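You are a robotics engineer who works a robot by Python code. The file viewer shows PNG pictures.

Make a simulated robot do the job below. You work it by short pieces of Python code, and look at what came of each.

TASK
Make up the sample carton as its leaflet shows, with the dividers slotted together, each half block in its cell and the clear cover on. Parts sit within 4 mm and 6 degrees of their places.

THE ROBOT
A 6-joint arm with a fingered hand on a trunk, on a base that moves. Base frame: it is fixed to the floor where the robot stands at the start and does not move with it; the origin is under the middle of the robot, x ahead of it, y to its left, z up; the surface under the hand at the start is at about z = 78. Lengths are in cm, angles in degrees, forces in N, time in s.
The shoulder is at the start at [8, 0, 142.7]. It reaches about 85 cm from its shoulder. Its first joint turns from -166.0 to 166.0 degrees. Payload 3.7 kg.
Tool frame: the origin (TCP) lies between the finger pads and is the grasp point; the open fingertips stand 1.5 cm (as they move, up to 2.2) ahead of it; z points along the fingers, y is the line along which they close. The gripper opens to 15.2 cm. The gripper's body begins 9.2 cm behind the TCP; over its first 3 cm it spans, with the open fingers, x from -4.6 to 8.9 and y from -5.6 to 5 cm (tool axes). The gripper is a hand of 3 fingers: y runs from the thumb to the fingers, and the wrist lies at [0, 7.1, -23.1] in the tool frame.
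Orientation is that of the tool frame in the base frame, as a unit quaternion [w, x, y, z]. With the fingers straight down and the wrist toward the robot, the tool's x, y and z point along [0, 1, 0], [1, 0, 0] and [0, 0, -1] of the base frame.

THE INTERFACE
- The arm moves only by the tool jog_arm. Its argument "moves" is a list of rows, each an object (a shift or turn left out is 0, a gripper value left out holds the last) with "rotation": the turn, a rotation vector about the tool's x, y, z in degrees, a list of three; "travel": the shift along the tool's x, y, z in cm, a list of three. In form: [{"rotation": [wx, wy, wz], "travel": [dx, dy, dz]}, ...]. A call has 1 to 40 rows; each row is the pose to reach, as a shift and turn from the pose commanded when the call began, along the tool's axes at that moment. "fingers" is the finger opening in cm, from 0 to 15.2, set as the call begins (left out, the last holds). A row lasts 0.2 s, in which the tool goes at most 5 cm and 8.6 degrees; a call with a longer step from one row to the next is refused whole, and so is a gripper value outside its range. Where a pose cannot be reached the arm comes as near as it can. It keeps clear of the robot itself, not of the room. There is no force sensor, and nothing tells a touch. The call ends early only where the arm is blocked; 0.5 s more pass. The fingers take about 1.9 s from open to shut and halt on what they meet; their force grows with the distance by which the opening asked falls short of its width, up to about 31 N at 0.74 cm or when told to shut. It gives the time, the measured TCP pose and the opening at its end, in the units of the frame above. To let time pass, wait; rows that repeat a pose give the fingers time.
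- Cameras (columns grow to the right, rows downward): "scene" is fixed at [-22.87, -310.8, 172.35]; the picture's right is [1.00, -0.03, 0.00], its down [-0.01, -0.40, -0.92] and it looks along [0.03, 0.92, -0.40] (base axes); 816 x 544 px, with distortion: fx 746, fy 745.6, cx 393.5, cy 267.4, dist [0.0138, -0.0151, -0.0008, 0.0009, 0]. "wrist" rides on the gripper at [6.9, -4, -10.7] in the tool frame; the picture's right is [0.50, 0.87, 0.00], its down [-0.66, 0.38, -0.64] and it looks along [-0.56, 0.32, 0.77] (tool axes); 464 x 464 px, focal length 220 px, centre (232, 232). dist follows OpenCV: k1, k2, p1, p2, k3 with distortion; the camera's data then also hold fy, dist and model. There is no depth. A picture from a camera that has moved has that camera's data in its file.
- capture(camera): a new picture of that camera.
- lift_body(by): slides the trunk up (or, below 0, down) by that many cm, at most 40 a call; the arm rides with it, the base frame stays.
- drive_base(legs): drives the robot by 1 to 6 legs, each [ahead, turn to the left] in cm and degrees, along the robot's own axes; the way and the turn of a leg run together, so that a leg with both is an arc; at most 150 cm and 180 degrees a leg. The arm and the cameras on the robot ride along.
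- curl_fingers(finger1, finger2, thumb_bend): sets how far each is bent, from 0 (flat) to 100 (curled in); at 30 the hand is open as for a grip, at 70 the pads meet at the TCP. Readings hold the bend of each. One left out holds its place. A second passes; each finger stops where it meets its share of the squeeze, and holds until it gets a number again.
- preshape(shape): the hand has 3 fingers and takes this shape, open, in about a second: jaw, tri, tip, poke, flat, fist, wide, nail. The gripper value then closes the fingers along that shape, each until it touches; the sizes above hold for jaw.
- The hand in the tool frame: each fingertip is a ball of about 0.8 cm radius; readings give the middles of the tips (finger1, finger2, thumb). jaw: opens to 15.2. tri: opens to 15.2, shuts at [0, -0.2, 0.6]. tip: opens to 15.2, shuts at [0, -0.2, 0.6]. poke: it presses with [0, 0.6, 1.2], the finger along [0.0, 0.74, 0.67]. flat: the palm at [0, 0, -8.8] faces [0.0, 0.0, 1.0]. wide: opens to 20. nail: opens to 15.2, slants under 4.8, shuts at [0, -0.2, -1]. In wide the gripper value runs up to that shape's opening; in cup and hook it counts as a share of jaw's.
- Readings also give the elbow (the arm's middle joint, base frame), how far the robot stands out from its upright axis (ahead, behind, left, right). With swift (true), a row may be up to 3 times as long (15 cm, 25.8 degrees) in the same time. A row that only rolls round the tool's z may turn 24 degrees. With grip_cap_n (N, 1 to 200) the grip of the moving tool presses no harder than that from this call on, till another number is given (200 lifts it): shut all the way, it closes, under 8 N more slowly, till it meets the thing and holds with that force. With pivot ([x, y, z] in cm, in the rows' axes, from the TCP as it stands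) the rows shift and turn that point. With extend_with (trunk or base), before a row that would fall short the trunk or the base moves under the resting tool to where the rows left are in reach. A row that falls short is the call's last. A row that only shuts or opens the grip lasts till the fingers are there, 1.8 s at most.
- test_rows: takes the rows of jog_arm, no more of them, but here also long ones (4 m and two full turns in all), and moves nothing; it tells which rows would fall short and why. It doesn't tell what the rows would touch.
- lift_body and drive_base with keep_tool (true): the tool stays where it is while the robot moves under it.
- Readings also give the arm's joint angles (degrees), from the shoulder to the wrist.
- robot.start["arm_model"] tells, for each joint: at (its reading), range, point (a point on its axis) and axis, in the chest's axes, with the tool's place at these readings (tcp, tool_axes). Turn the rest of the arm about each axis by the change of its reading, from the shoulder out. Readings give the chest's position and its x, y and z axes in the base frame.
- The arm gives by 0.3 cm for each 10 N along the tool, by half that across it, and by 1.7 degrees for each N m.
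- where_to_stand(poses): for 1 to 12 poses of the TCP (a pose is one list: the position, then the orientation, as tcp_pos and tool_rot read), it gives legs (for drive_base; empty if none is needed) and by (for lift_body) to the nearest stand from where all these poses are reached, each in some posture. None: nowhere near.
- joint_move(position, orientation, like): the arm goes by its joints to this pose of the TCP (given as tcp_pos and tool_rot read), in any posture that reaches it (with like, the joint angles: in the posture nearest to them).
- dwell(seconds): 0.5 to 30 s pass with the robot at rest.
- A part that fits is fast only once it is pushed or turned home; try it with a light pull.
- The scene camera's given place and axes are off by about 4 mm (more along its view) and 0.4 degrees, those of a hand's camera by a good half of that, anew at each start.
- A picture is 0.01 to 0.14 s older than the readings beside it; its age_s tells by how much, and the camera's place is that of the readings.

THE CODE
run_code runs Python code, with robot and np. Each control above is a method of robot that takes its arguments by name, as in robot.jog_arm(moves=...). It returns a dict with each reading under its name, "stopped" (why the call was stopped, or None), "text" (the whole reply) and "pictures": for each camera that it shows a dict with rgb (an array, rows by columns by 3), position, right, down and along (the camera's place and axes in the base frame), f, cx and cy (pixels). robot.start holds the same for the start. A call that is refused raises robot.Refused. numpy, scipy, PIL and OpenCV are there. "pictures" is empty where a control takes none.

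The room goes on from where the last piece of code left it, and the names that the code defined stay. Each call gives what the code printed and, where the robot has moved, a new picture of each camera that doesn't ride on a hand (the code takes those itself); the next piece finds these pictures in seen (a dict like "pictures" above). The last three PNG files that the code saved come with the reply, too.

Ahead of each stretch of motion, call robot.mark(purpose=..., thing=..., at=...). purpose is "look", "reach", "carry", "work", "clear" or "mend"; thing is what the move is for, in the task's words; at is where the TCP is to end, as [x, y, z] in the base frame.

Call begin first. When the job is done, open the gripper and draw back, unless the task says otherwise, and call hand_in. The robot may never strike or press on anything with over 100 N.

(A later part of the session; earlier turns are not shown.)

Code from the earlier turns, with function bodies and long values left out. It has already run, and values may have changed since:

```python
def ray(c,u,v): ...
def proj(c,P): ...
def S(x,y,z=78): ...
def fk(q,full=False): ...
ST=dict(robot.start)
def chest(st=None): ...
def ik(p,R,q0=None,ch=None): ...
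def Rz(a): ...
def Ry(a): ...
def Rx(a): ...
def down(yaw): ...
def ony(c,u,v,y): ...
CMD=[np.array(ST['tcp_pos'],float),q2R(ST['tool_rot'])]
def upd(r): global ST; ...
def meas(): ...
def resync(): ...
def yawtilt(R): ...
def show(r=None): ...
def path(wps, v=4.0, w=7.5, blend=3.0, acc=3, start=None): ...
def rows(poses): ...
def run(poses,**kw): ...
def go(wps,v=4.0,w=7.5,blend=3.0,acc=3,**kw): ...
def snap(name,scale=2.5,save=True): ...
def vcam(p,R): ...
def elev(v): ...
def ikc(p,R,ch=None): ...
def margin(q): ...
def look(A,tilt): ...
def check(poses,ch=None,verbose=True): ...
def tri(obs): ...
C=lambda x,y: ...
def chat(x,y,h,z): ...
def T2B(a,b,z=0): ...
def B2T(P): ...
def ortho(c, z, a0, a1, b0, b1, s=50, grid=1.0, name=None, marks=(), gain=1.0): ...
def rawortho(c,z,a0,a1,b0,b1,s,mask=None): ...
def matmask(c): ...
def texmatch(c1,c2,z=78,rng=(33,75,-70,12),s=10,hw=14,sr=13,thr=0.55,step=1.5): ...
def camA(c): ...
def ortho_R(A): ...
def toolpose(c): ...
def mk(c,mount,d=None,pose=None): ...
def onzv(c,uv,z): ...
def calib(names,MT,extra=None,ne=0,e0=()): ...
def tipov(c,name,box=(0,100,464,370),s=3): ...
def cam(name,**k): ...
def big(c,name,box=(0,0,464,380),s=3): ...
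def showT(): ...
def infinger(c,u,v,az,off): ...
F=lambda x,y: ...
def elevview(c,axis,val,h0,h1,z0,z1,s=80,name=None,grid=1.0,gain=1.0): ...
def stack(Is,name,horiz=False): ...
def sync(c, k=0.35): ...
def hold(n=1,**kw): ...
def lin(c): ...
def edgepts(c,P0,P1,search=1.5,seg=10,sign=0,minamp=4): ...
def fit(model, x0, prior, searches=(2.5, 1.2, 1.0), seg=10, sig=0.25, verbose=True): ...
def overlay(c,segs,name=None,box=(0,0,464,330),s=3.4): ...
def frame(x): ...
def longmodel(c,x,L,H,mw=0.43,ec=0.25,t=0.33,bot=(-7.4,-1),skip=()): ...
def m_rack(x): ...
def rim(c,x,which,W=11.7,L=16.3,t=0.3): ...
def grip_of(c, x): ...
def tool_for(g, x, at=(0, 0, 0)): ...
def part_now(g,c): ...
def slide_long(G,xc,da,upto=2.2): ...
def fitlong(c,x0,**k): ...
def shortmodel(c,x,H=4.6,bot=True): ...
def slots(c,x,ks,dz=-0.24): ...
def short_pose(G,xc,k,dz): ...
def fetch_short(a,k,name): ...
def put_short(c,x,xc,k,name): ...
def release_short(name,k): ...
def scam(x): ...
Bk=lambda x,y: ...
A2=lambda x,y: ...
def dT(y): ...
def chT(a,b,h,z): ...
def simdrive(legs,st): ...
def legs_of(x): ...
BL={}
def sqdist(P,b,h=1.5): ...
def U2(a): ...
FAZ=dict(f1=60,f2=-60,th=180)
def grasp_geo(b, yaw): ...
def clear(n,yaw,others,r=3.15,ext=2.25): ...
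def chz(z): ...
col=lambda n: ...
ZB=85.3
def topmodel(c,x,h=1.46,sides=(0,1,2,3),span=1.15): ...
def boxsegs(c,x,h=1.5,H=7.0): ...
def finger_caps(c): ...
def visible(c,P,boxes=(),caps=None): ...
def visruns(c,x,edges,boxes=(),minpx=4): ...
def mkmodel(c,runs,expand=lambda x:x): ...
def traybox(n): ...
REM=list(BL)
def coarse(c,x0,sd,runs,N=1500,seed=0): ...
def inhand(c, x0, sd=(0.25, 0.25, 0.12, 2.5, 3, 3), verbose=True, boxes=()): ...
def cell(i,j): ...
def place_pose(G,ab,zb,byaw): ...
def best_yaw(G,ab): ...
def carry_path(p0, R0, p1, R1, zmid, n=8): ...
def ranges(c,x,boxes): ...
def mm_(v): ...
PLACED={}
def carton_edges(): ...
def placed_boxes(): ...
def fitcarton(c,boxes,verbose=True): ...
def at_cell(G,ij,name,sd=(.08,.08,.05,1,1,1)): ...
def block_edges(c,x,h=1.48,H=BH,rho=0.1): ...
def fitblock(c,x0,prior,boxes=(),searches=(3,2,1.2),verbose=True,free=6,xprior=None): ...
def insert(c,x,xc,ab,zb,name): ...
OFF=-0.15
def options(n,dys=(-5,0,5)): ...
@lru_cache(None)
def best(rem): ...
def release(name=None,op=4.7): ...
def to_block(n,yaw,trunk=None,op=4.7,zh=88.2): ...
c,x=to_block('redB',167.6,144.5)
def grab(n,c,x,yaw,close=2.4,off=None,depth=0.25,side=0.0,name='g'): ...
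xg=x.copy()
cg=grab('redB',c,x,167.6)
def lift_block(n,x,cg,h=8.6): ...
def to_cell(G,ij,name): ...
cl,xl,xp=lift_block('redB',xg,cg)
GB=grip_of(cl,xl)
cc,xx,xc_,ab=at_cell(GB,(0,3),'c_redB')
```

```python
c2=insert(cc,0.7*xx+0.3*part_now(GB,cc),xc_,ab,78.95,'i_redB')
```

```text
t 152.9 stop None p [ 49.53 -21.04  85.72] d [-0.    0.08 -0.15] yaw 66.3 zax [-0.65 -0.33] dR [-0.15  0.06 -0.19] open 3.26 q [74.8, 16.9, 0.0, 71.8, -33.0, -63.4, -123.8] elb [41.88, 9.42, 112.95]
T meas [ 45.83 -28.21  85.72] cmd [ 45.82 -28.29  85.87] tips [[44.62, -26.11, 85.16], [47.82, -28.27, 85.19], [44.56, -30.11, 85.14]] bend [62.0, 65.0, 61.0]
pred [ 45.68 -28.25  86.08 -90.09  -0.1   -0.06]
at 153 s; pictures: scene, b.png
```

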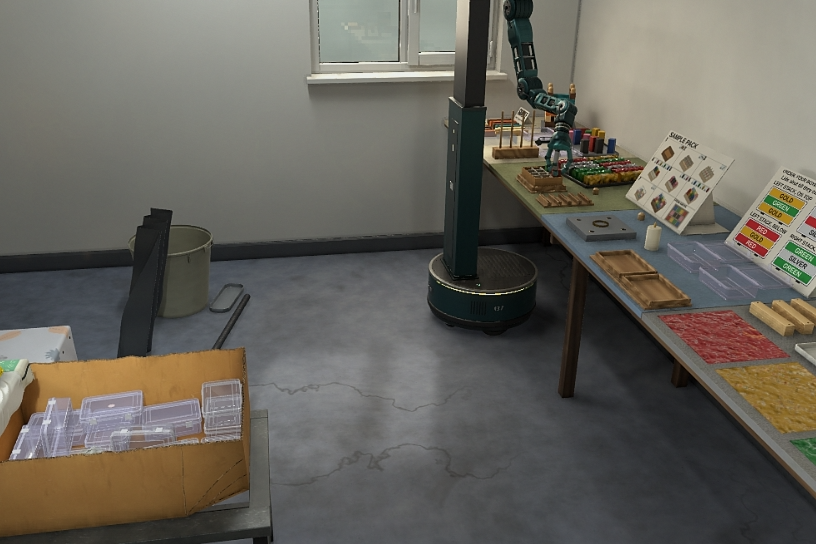

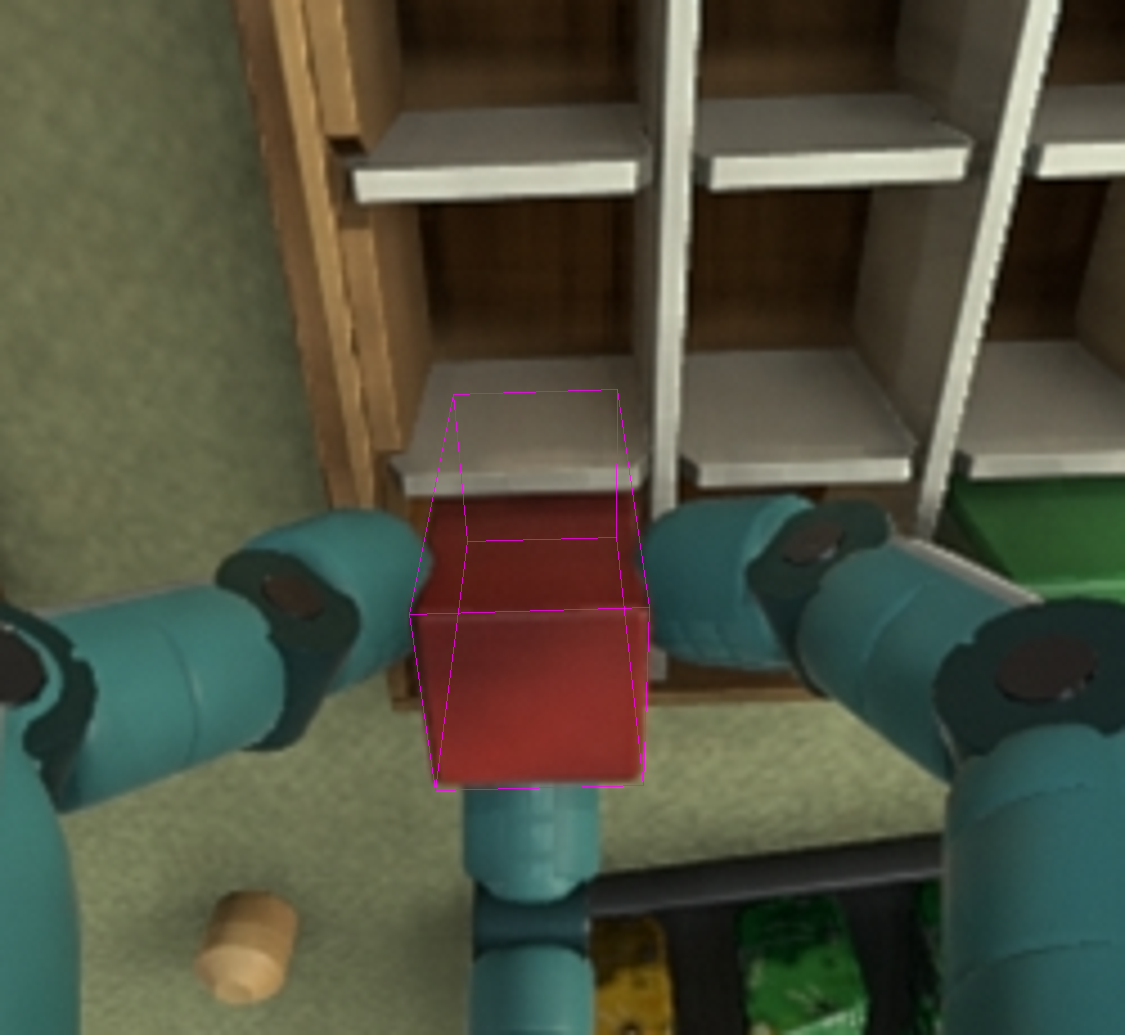

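```python
def grab(n,c,x,yaw,close=2.4,off=None,depth=0.15,side=0.0,name='g'):
    yaw=yaw+0.7*(x[3]-BL[n][2]); BL[n]=np.array([x[0],x[1],x[3]]); f,t=grasp_geo(BL[n],yaw); sync(c,0.5)
    A=U2(yaw+FAZ[f]); z=(x[2]+ZB-0.03)/2-depth; t=t+side*np.array([-A[1],A[0]])
    td=t if off is None else t-(off-OFF)*A
    ps=path([(T2B(*td,z+2),dT(yaw)),(T2B(*td,z),dT(yaw))],v=1.2,blend=0.8); m,d=check(ps); assert m>1 and d<60.3
    run(ps)
    run([(T2B(*t,z),dT(yaw))]*3,fingers=close,grip_cap_n=10)
    showT(); print(ST['fingertips'])
    c2=cam(name+'_'+n); xg,segs=inhand(c2,x,(.15,.15,.05,2,1.5,1.5),boxes=[traybox(m) for m in REM if m!=n])
    overlay(c2,segs,'a.png',box=(130,110,340,290),s=5)
    return c2,xg
def inhand(c,x0,sd=(.25,.25,.12,2.5,3,3),verbose=True,boxes=()):
    x,s=coarse(c,x0,sd,visruns(c,x0,block_edges(c,x0),boxes),N=800)
    xp=x.copy(); xp[2]=x0[2]; xp[3]=(x0[3]+x[3])/2
    x,segs=fitblock(c,x,[.3,.3,.04,2,3,3],boxes,searches=(1.6,1.2),verbose=False,xprior=xp)
    if verbose: print('score',float(s[0]),float(s[-1]),'block',x)
    return x,segs
PLACED[(0,3)]='redB'; REM.remove('redB')
release()
c,x=to_block('blueA',168.5)
assert np.hypot(*(x[:2]-BL['blueA'][:2]))<0.4
cg,xg=grab('blueA',c,x,168.5)
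```

```text
t 154.5 stop None p [ 49.63 -21.19  86.02] d [ 0.1  -0.07 -0.15] yaw 66.5 zax [-0.65 -0.33] dR [-0.15  0.06 -0.08] open 4.9 q [74.8, 16.8, 0.0, 72.4, -32.9, -63.9, -124.2] elb [41.88, 9.42, 112.95]
n 19 min margin 12.7 at 17 dmax 56.0 end [  -4.   28.    0.   59.  -14.  -49. -158.]
t 158.8 stop None p [87.35 31.61 88.37] d [-0.01  0.1   0.17] yaw 176.9 zax [-0.15  0.33] dR [ 0.33  0.15 -0.18] open 4.9 q [-4.2, 28.2, 0.0, 59.0, -13.5, -49.4, -158.1] elb [54.91, 25.73, 116.15]
block [ 91.07  18.22  85.24 -40.58] was [ 91.19  18.2  -40.23] tcp [91.09 18.06 88.35]
n 5 min margin 14.0 at 0 dmax 57.8 end [  -4.   30.    0.   49.  -16.  -41. -155.]
t 160.2 stop None p [87.29 31.56 84.99] d [ 0.05  0.05 -0.12] yaw 176.9 zax [-0.33 -0.15] dR [-0.15  0.33  0.07] open 4.9 q [-4.5, 30.4, 0.0, 47.8, -16.5, -40.8, -154.4] elb [56.1, 25.94, 116.88]
t 161.4 stop None p [87.24 31.55 84.96] d [-0.    0.04 -0.15] yaw 176.9 zax [-0.25 -0.24] dR [-0.24  0.25  0.07] open 3.4 q [-4.5, 30.3, 0.0, 47.9, -16.5, -40.8, -154.4] elb [56.1, 25.94, 116.88]
T meas [90.98 18.15 84.96] cmd [90.97 18.11 85.11] tips [[89.58, 16.57, 84.64], [90.23, 20.43, 84.37], [93.33, 17.68, 84.3]] bend [64.0, 62.0, 61.0]
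[[1.83, 1.05, 0.33], [-2.08, 1.19, 0.59], [-0.02, -2.4, 0.65]]
score -0.551 -0.549 block [ 91.05  18.27  85.24 -41.25  -0.51  -1.34]
at 161 s; pictures: scene, b.png, a.png
```

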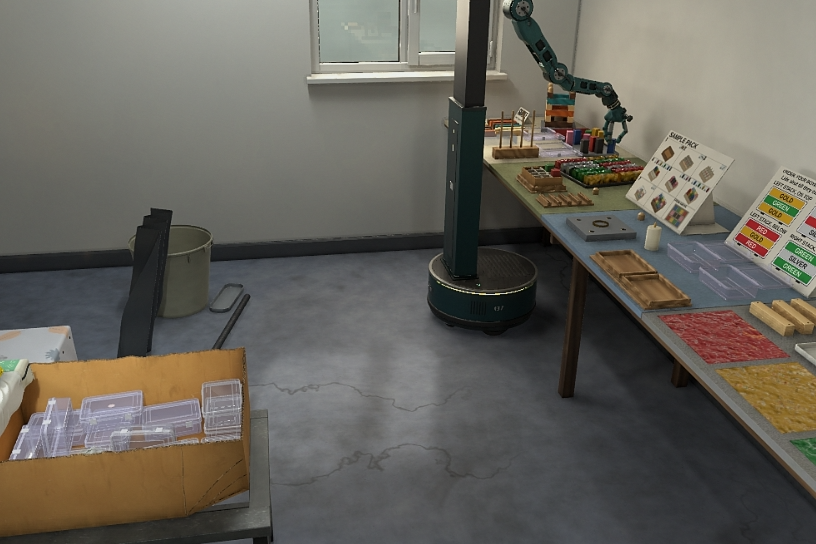

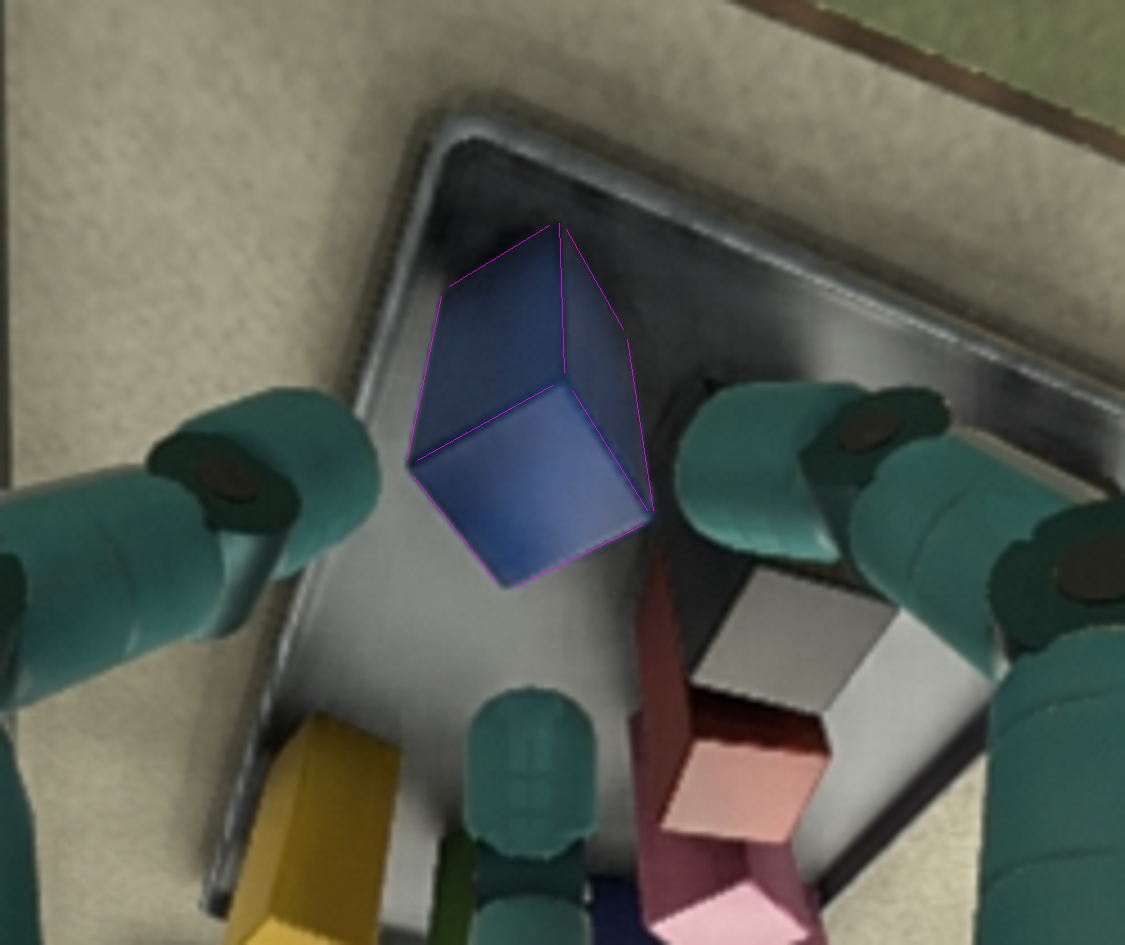

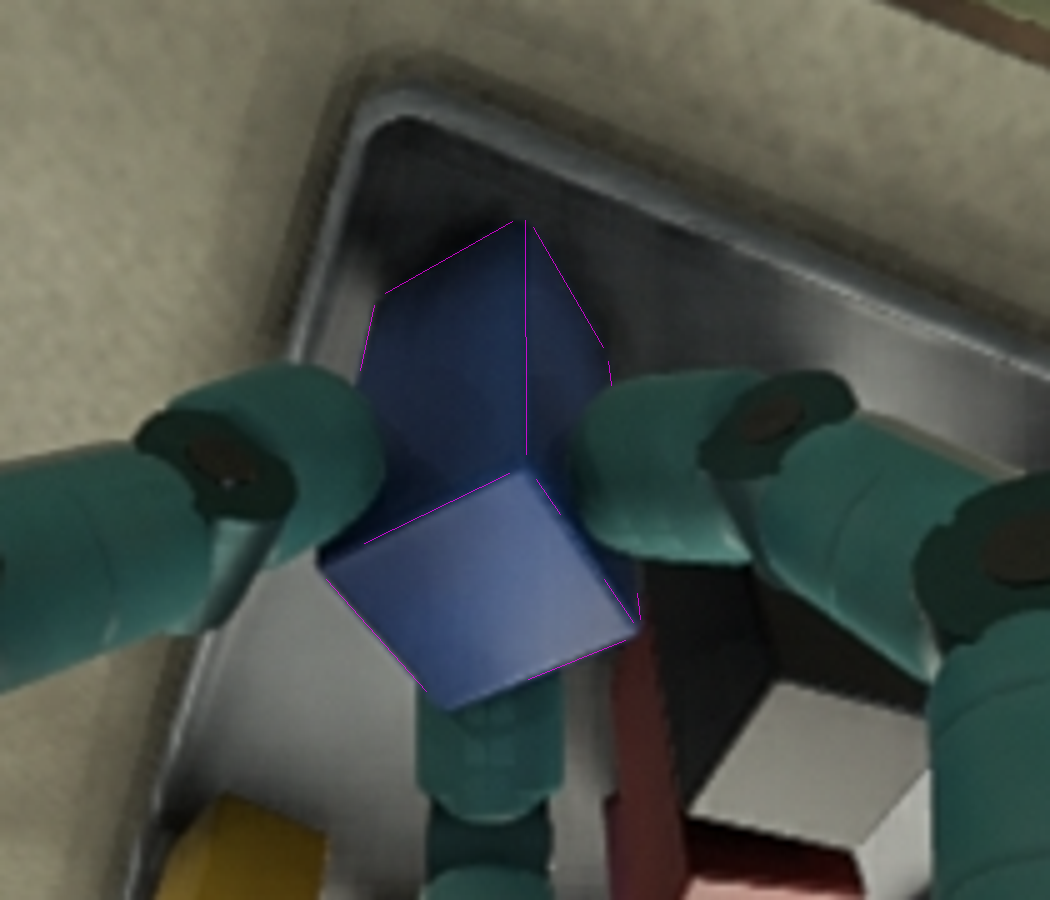

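```python
def carry(n,cg,xg,ij,zhov=84.5,lift=9.0):
    G=grip_of(cg,xg); sync(cg,0.5)
    robot.mark(purpose='carry',thing=col(n)+' half block',at=list(T2B(*cell(*ij),86.5)))
    by,s_=best_yaw(G,cell(*ij)); P1=place_pose(G,cell(*ij),zhov,by); P2=place_pose(G,cell(*ij),87.3,by)
    wp=[(CMD[0]+[0,0,lift],CMD[1])] if lift else []
    wp+=carry_path(*(wp[0] if wp else CMD),*P2,94.5)+[P1]
    ps=path(wp,v=4.3,w=8,blend=1.0,acc=4); m,d=check(ps); assert m>2 and d<60.3
    run(ps); print(ST['fingertips'])
    return (G,)+at_cell(G,ij,'c_'+n,sd=(.15,.15,.05,2,2,2))
GB,cc,xx,xc_,ab=carry('blueA',cg,xg,(0,0))
```

```text
n 23 min margin 11.7 at 2 dmax 57.3 end [  67.    2.    0.  104.  -40.  -98. -105.]
t 166.5 stop None p [47.44 -9.23 91.41] d [-0.06  0.35 -0.12] yaw 38.2 zax [ 0.88 -0.55] dR [ 0.38 -0.16 -0.02] open 3.26 q [67.3, 1.9, 0.0, 104.3, -39.7, -97.7, -104.6] elb [38.71, 17.56, 110.6]
[[1.81, 0.97, 0.49], [-2.03, 1.2, 0.51], [0.03, -2.32, 0.58]]
score -0.65 -0.648 block [  45.57  -16.49   91.65 -178.47    1.34    0.65]
carton [ 41.94 -22.52  83.65  -0.07]
pred [  45.7   -16.53   91.61 -179.97    0.19   -0.35] bottom off [-0.01  0.26  0.75]
at 166 s; pictures: scene, a.png
```

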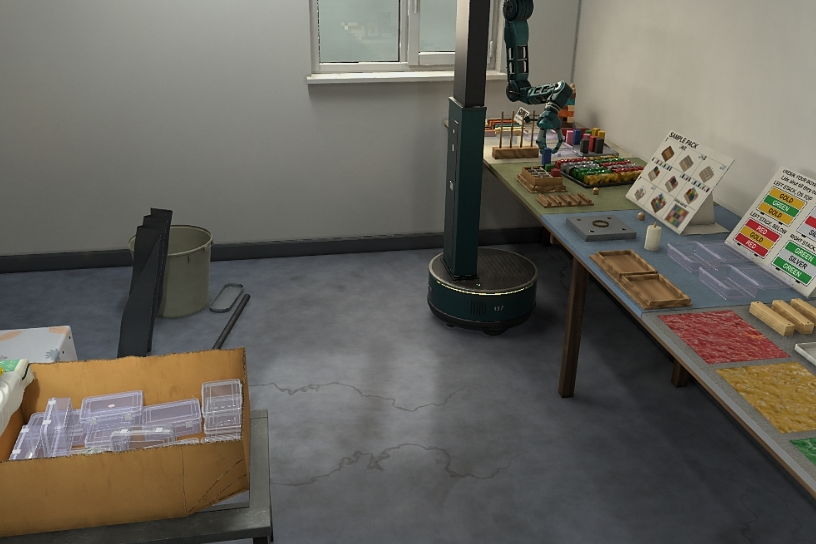

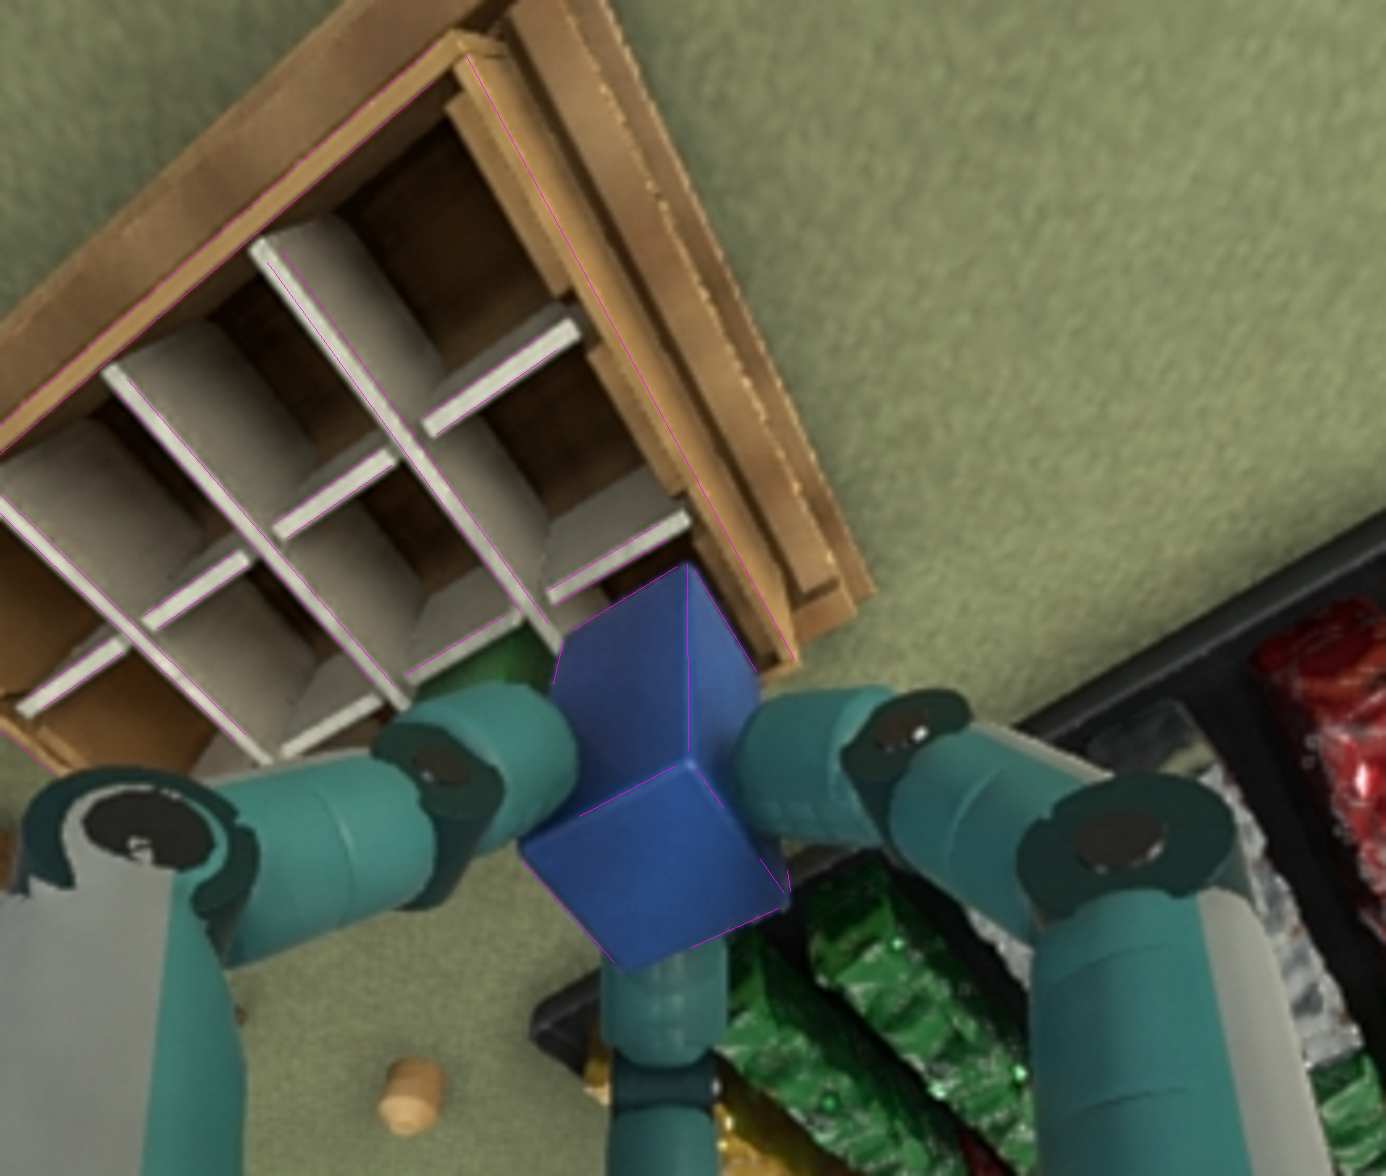

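```python
c2=insert(cc,xx,xc_,ab,79.0,'i_blueA')
```

```text
t 168.6 stop None p [47.79 -9.7  86.15] d [ 0.1  -0.08  0.14] yaw 36.7 zax [-0.62 -0.46] dR [-0.32  0.03  0.04] open 3.31 q [66.4, 3.0, 0.0, 90.9, -40.7, -90.4, -95.5] elb [39.4, 16.87, 110.8]
T meas [ 45.8  -16.74  86.15] cmd [ 45.71 -16.65  86.01] tips [[45.8, -14.69, 85.65], [47.81, -17.97, 85.62], [43.73, -17.81, 85.6]] bend [64.0, 62.0, 61.0]
pred [  45.85  -16.93   86.31 -179.99   -0.06    0.39]
at 169 s; pictures: scene, b.png
```

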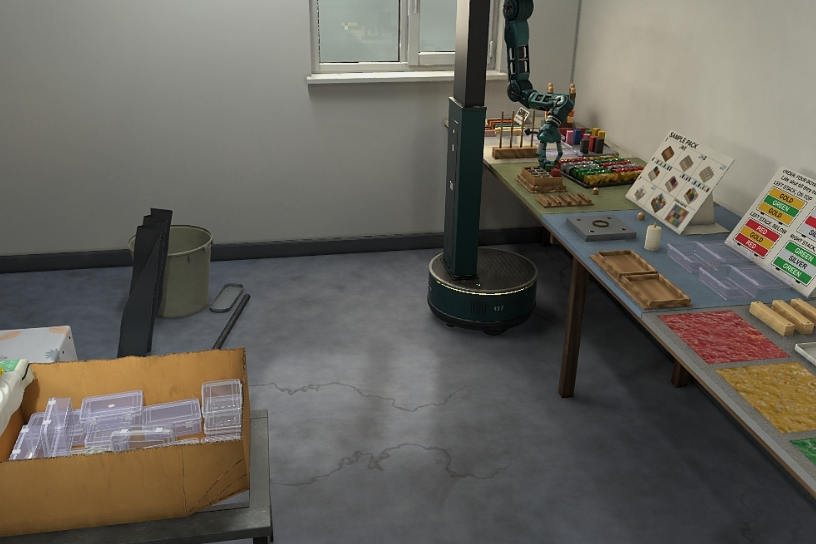

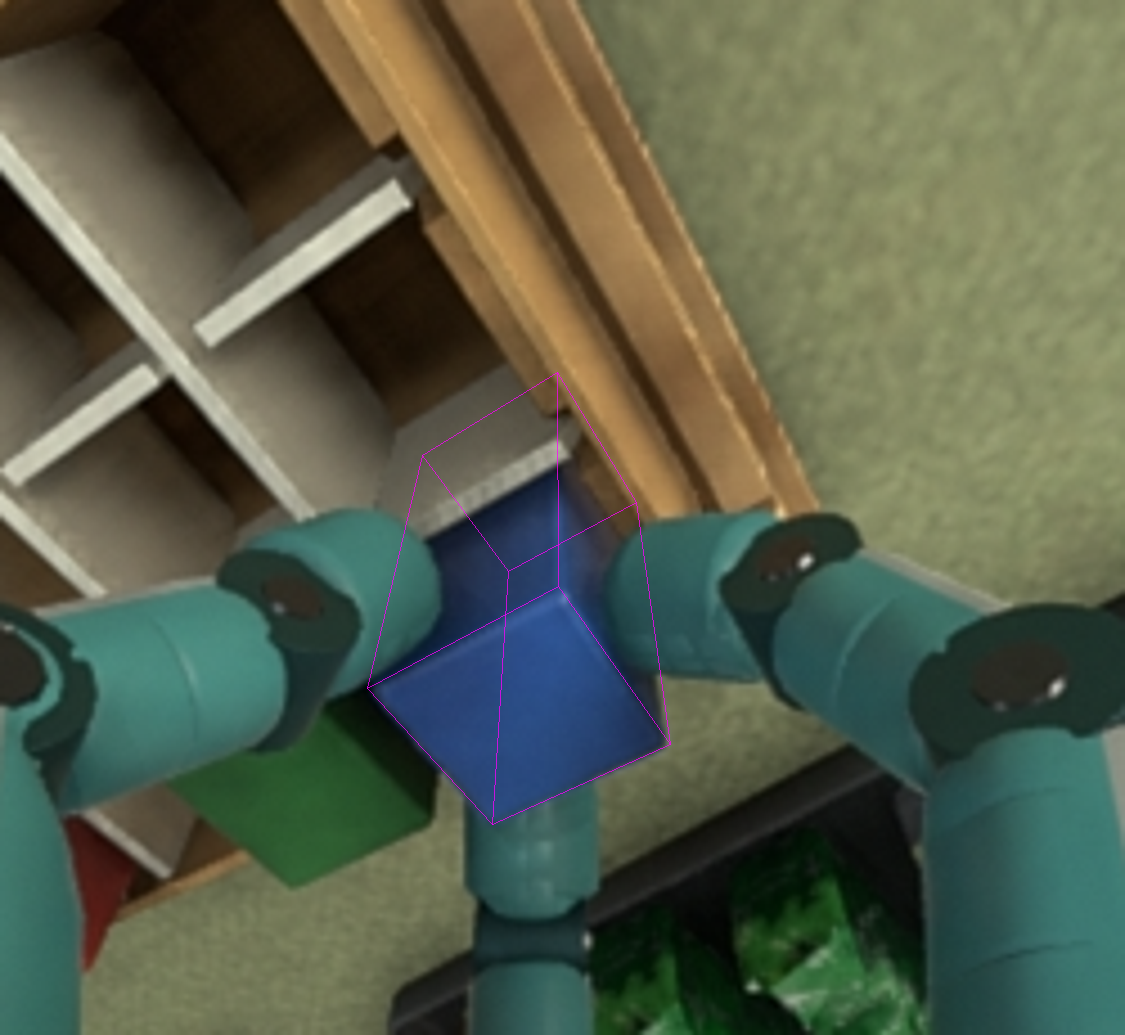

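```python
PLACED[(0,0)]='blueA'; REM.remove('blueA')
def clear3(n,yaw,off,side=0,r=(3.2,3.2,3.2),ext=2.2):
    f,_=grasp_geo(BL[n],yaw); A=U2(yaw+FAZ[f]); t=BL[n][:2]-off*A+side*np.array([-A[1],A[0]]); out={}
    for (k,a),rr in zip(FAZ.items(),r):
        P=t+np.linspace(rr,rr+ext-1.05,5)[:,None]*U2(yaw+a); d={o:sqdist(P,BL[o]).min()-1.05 for o in REM if o!=n}; o=min(d,key=d.get)
        out[k]=(o,round(float(d[o]),2),'own',round(float(sqdist(P[:1],BL[n])[0]-0.85),2))
    return out
for y in (122,125,129,133):
    for off in (0.3,0.5): print(y,off,clear3('yellowA',y,off),[z for yy,z in options('yellowA',(y-129.04,)) if abs(yy-y)<1])
```

```text
122 0.3 {'f1': ('greenB', 0.04, 'own', 0.63), 'f2': ('yellowB', 0.41, 'own', 0.53), 'th': ('greenB', 6.42, 'own', 0.4)} [np.float64(130.6)]
122 0.5 {'f1': ('greenB', 0.15, 'own', 0.68), 'f2': ('yellowB', 0.55, 'own', 0.33), 'th': ('greenB', 6.42, 'own', 0.51)} [np.float64(130.6)]
125 0.3 {'f1': ('greenB', 0.26, 'own', 0.56), 'f2': ('yellowB', 0.26, 'own', 0.54), 'th': ('yellowB', 6.45, 'own', 0.43)} [np.float64(131.6)]
125 0.5 {'f1': ('greenB', 0.39, 'own', 0.62), 'f2': ('yellowB', 0.4, 'own', 0.34), 'th': ('greenB', 6.52, 'own', 0.52)} [np.float64(131.6)]
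129 0.3 {'f1': ('greenB', 0.56, 'own', 0.48), 'f2': ('yellowB', 0.07, 'own', 0.55), 'th': ('yellowB', 6.39, 'own', 0.48)} [np.float64(132.6)]
129 0.5 {'f1': ('greenB', 0.71, 'own', 0.56), 'f2': ('yellowB', 0.22, 'own', 0.35), 'th': ('yellowB', 6.55, 'own', 0.56)} [np.float64(132.6)]
133 0.3 {'f1': ('greenB', 0.87, 'own', 0.43), 'f2': ('yellowB', -0.11, 'own', 0.54), 'th': ('yellowB', 6.32, 'own', 0.56)} [np.float64(133.6)]
133 0.5 {'f1': ('greenB', 1.03, 'own', 0.52), 'f2': ('yellowB', 0.05, 'own', 0.34), 'th': ('yellowB', 6.49, 'own', 0.62)} [np.float64(133.6)]
at 169 s; pictures: none, as the robot has not moved
```

```python
release()
c,x=to_block('yellowA',126,131.6,zh=88.0)
print(ST['fingertips'])
ortho(c,ZB,82,99,26,43,s=60,name='a.png')
```

```text
t 170.3 stop None p [47.68 -9.69 86.34] d [-0.01 -0.07  0.03] yaw 36.8 zax [-0.56 -0.61] dR [-0.48 -0.02  0.15] open 4.83 q [66.4, 3.0, 0.0, 91.4, -40.7, -90.7, -95.9] elb [39.4, 16.87, 110.8]
n 20 min margin 14.9 at 7 dmax 58.1 end [ -25.   49.    0.   48.  -39.  -88. -102.]
t 174.8 stop None p [ 86.57  46.43 100.74] d [-0.01 -0.17 -0.24] yaw 134.4 zax [-0.17 -0.19] dR [-0.19  0.17 -0.19] open 4.83 q [-24.6, 49.1, 0.0, 46.2, -39.3, -87.4, -101.7] elb [59.78, 36.85, 125.4]
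t 176.8 stop None p [86.62 46.54 87.78] d [ 0.04 -0.06 -0.22] yaw 134.4 zax [-0.11 -0.04] dR [-0.04  0.11 -0.19] open 4.83 q [-24.6, 48.9, 0.0, 46.6, -39.2, -87.6, -101.8] elb [59.53, 36.96, 111.64]
block [ 92.57  33.01  85.27 -18.12] was [ 92.51  32.99 -20.96] tcp [92.53 32.93 87.74]
[[2.82, 1.6, 0.66], [-2.81, 1.63, 0.58], [0.03, -3.24, 0.63]]
at 177 s; pictures: scene, b.png, a.png
```

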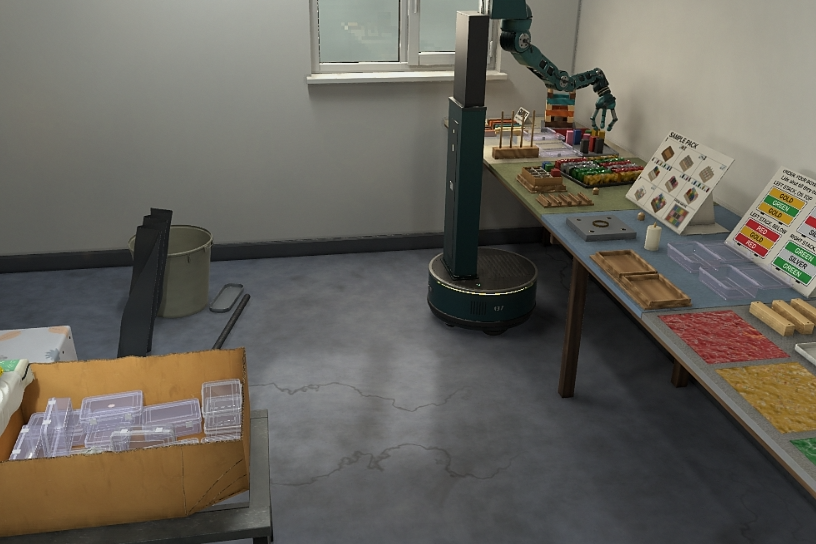

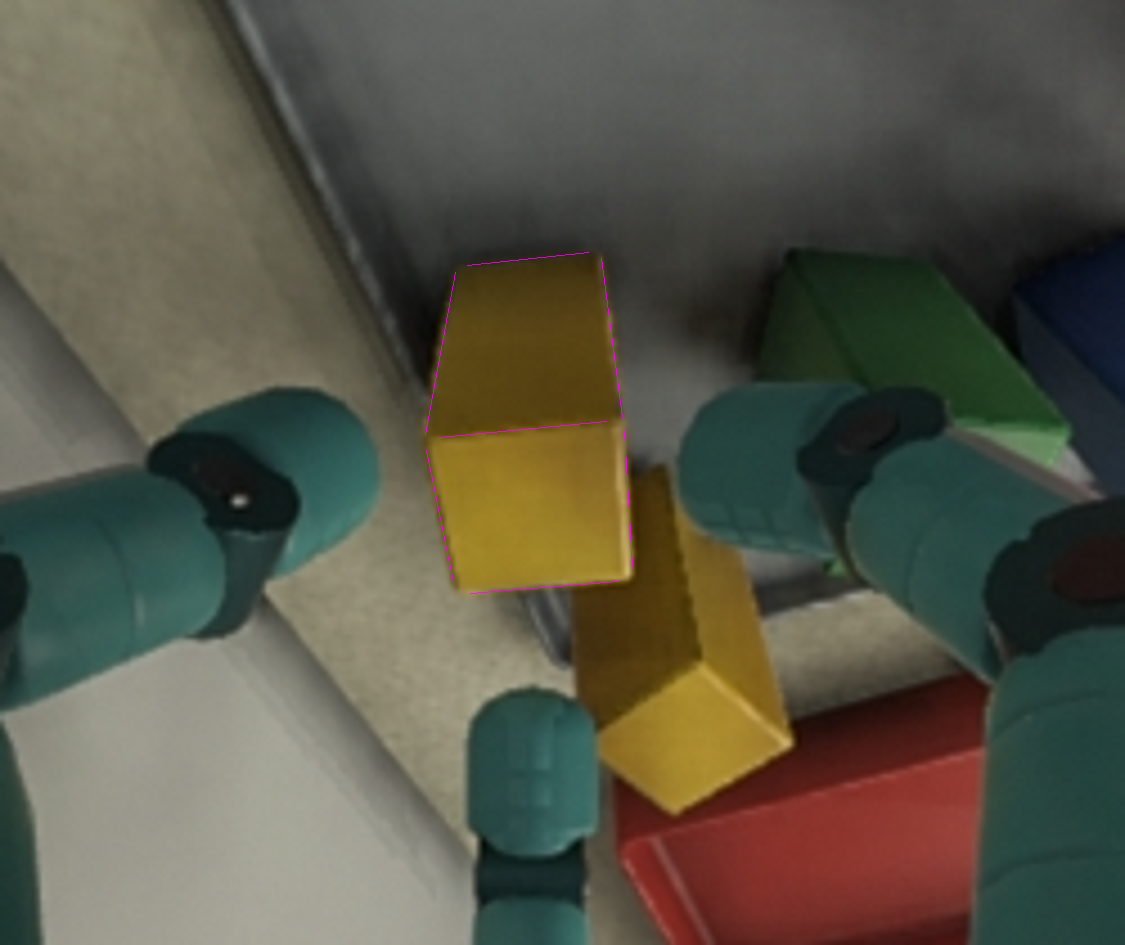

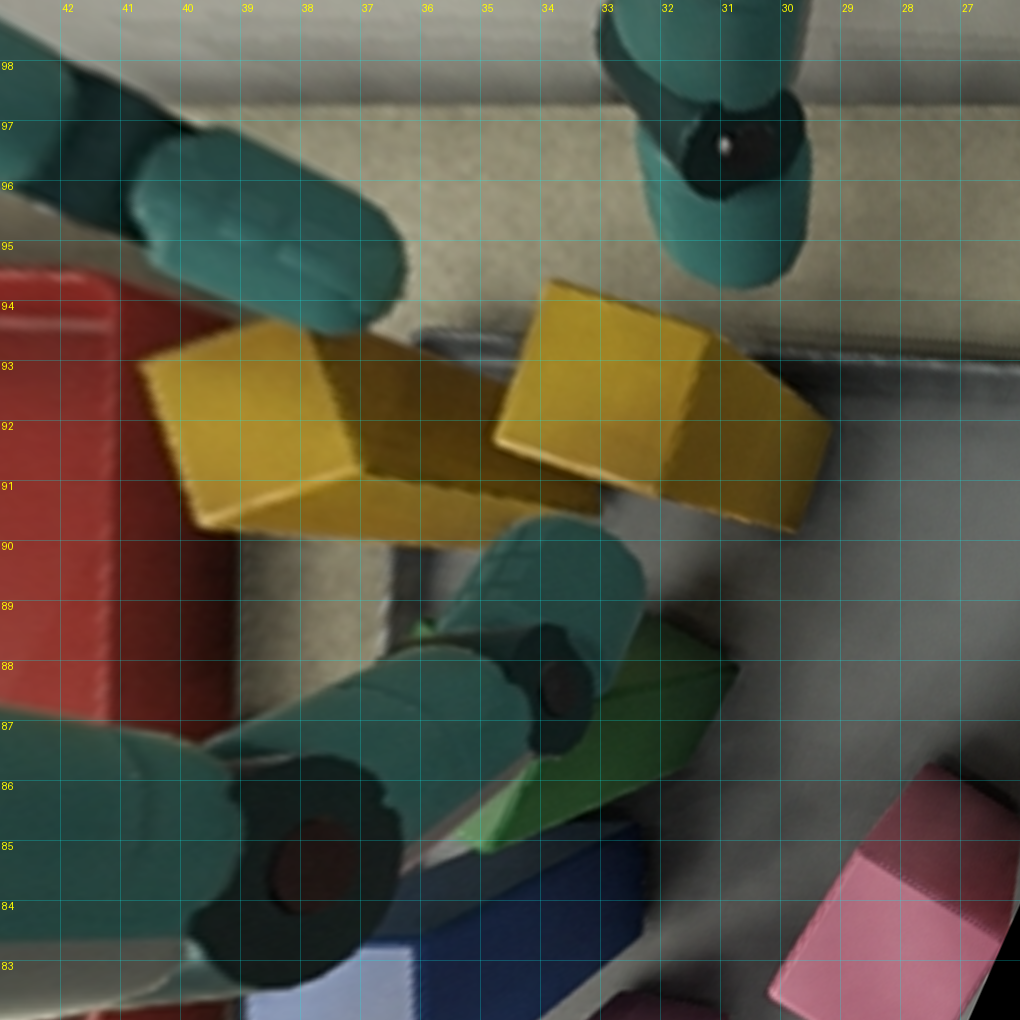

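```python
cg,xg=grab('yellowA',c,x,126,off=0.4)
ok=3.1<ST['opening']<3.7 and max(abs(xg[4:]))<5
print(ok)
if ok:
    robot.mark(purpose='carry',thing='yellow half block',at=list(T2B(*cell(0,2),87.5)))
    G=grip_of(cg,xg); upd(robot.lift_body(by=13.0)); CMD[0]=CMD[0]+[0,0,13]; show()
    cl=cam('l_yellowA'); xl,segs=inhand(cl,part_now(G,cl),(.15,.15,.05,2,2,2)); overlay(cl,segs,'b.png',box=(90,60,380,300),s=4)
```

```text
n 5 min margin 28.2 at 0 dmax 58.7 end [ -24.   48.    0.   43.  -39.  -82. -101.]
t 178.2 stop None p [86.58 46.19 85.09] d [ 0.08  0.1  -0.03] yaw 136.4 zax [ 0.2  -0.17] dR [-0.17 -0.2  -0.18] open 4.83 q [-24.4, 47.4, 0.0, 43.9, -39.5, -82.6, -100.7] elb [59.51, 36.74, 110.89]
t 179.3 stop None p [86.67 46.7  85.04] d [ 0.05  0.07 -0.08] yaw 136.4 zax [ 0.2  -0.17] dR [-0.17 -0.2  -0.18] open 3.18 q [-24.8, 48.7, 0.0, 41.1, -39.7, -81.7, -99.5] elb [59.77, 37.14, 111.77]
T meas [92.68 33.21 85.04] cmd [92.62 33.15 85.12] tips [[90.25, 32.88, 84.43], [93.39, 35.08, 84.56], [94.16, 31.32, 84.48]] bend [62.0, 64.0, 61.0]
[[2.12, 1.23, 0.6], [-1.71, 1.04, 0.48], [-0.01, -2.4, 0.57]]
score -0.716 -0.715 block [ 92.59  33.09  85.32 -20.92  -0.87   1.75]
True
t 181.3 stop None p [86.72 46.72 97.95] d [ 0.1   0.09 -0.17] yaw 136.4 zax [ 0.2  -0.17] dR [-0.17 -0.2  -0.18] open 3.19 q [-24.8, 49.0, 0.0, 40.5, -39.7, -81.4, -99.2] elb [59.7, 36.8, 124.75]
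score -0.738 -0.737 block [ 92.65  33.04  98.27 -20.74  -0.54   2.25]
at 181 s; pictures: scene, a.png, b.png
```

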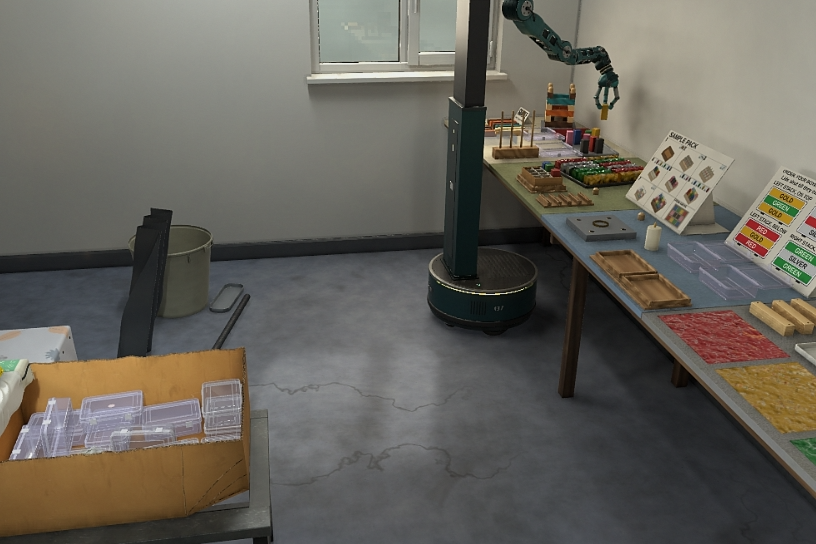

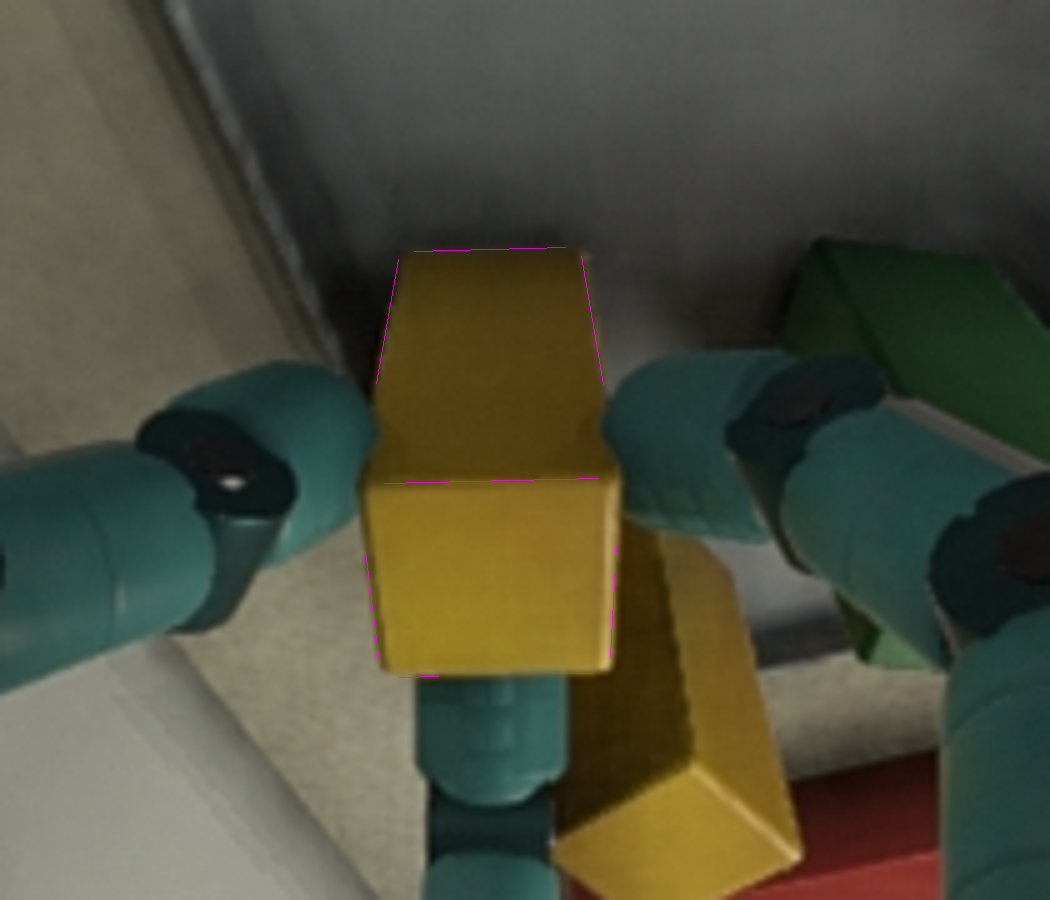

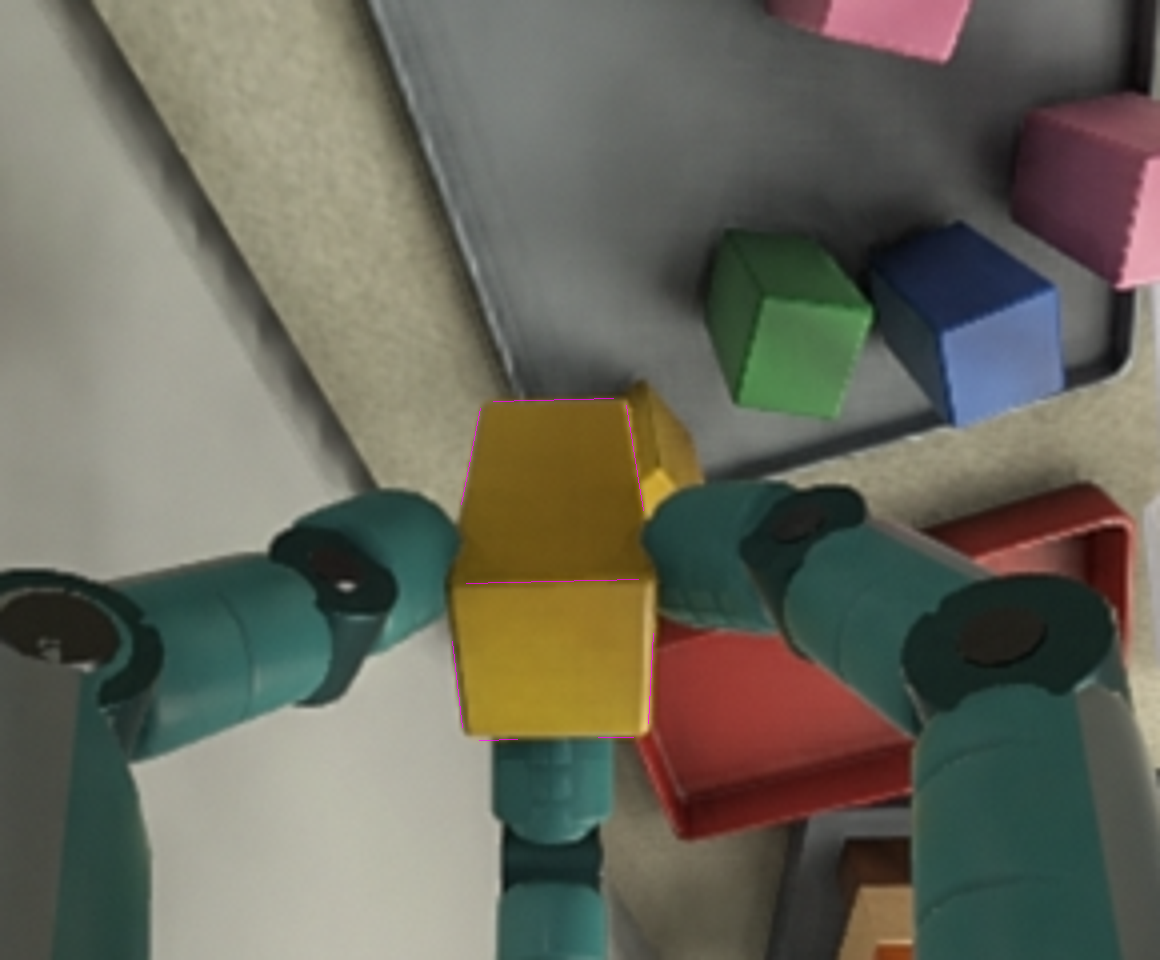

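```python
def carry(n,cg,xg,ij,zhov=84.5,lift=9.0,bias=(0.08,-0.17)):
    G=grip_of(cg,xg); sync(cg,0.5); ab=cell(*ij)+bias
    robot.mark(purpose='carry',thing=col(n)+' half block',at=list(T2B(*cell(*ij),87.5)))
    by,s_=best_yaw(G,ab); P1=place_pose(G,ab,zhov,by); P2=place_pose(G,ab,87.3,by)
    wp=[(CMD[0]+[0,0,lift],CMD[1])] if lift else []
    wp+=carry_path(*(wp[0] if wp else CMD),*P2,94.5)+[P1]
    ps=path(wp,v=4.3,w=8,blend=1.0,acc=4); m,d=check(ps); assert m>2 and d<60.3
    run(ps); print(ST['fingertips'])
    return (G,)+at_cell(G,ij,'c_'+n,sd=(.15,.15,.05,2,2,2))
GB,cc,xx,xc_,ab=carry('yellowA',cl,xl,(0,2),lift=0)
```

```text
n 23 min margin 26.0 at 10 dmax 58.8 end [  72.   11.    0.   93.  -32.  -77. -131.]
t 186.4 stop None p [ 49.08 -17.49  91.74] d [ 0.05 -0.05  0.28] yaw 67.5 zax [-2.34 -0.  ] dR [0.12 0.01 0.33] open 3.17 q [72.4, 10.9, 0.0, 93.1, -31.8, -77.8, -131.9] elb [40.95, 12.4, 111.71]
[[2.12, 1.21, 0.48], [-1.69, 1.07, 0.51], [-0.01, -2.4, 0.57]]
score -0.787 -0.787 block [ 45.7  -24.7   92.   -89.78   1.33  -0.89]
carton [ 41.88 -22.59  83.7   -0.01]
pred [ 45.77 -24.65  91.97 -89.7    0.12   0.  ] bottom off [-0.09 -0.04  1.06]
at 186 s; pictures: scene, a.png
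```

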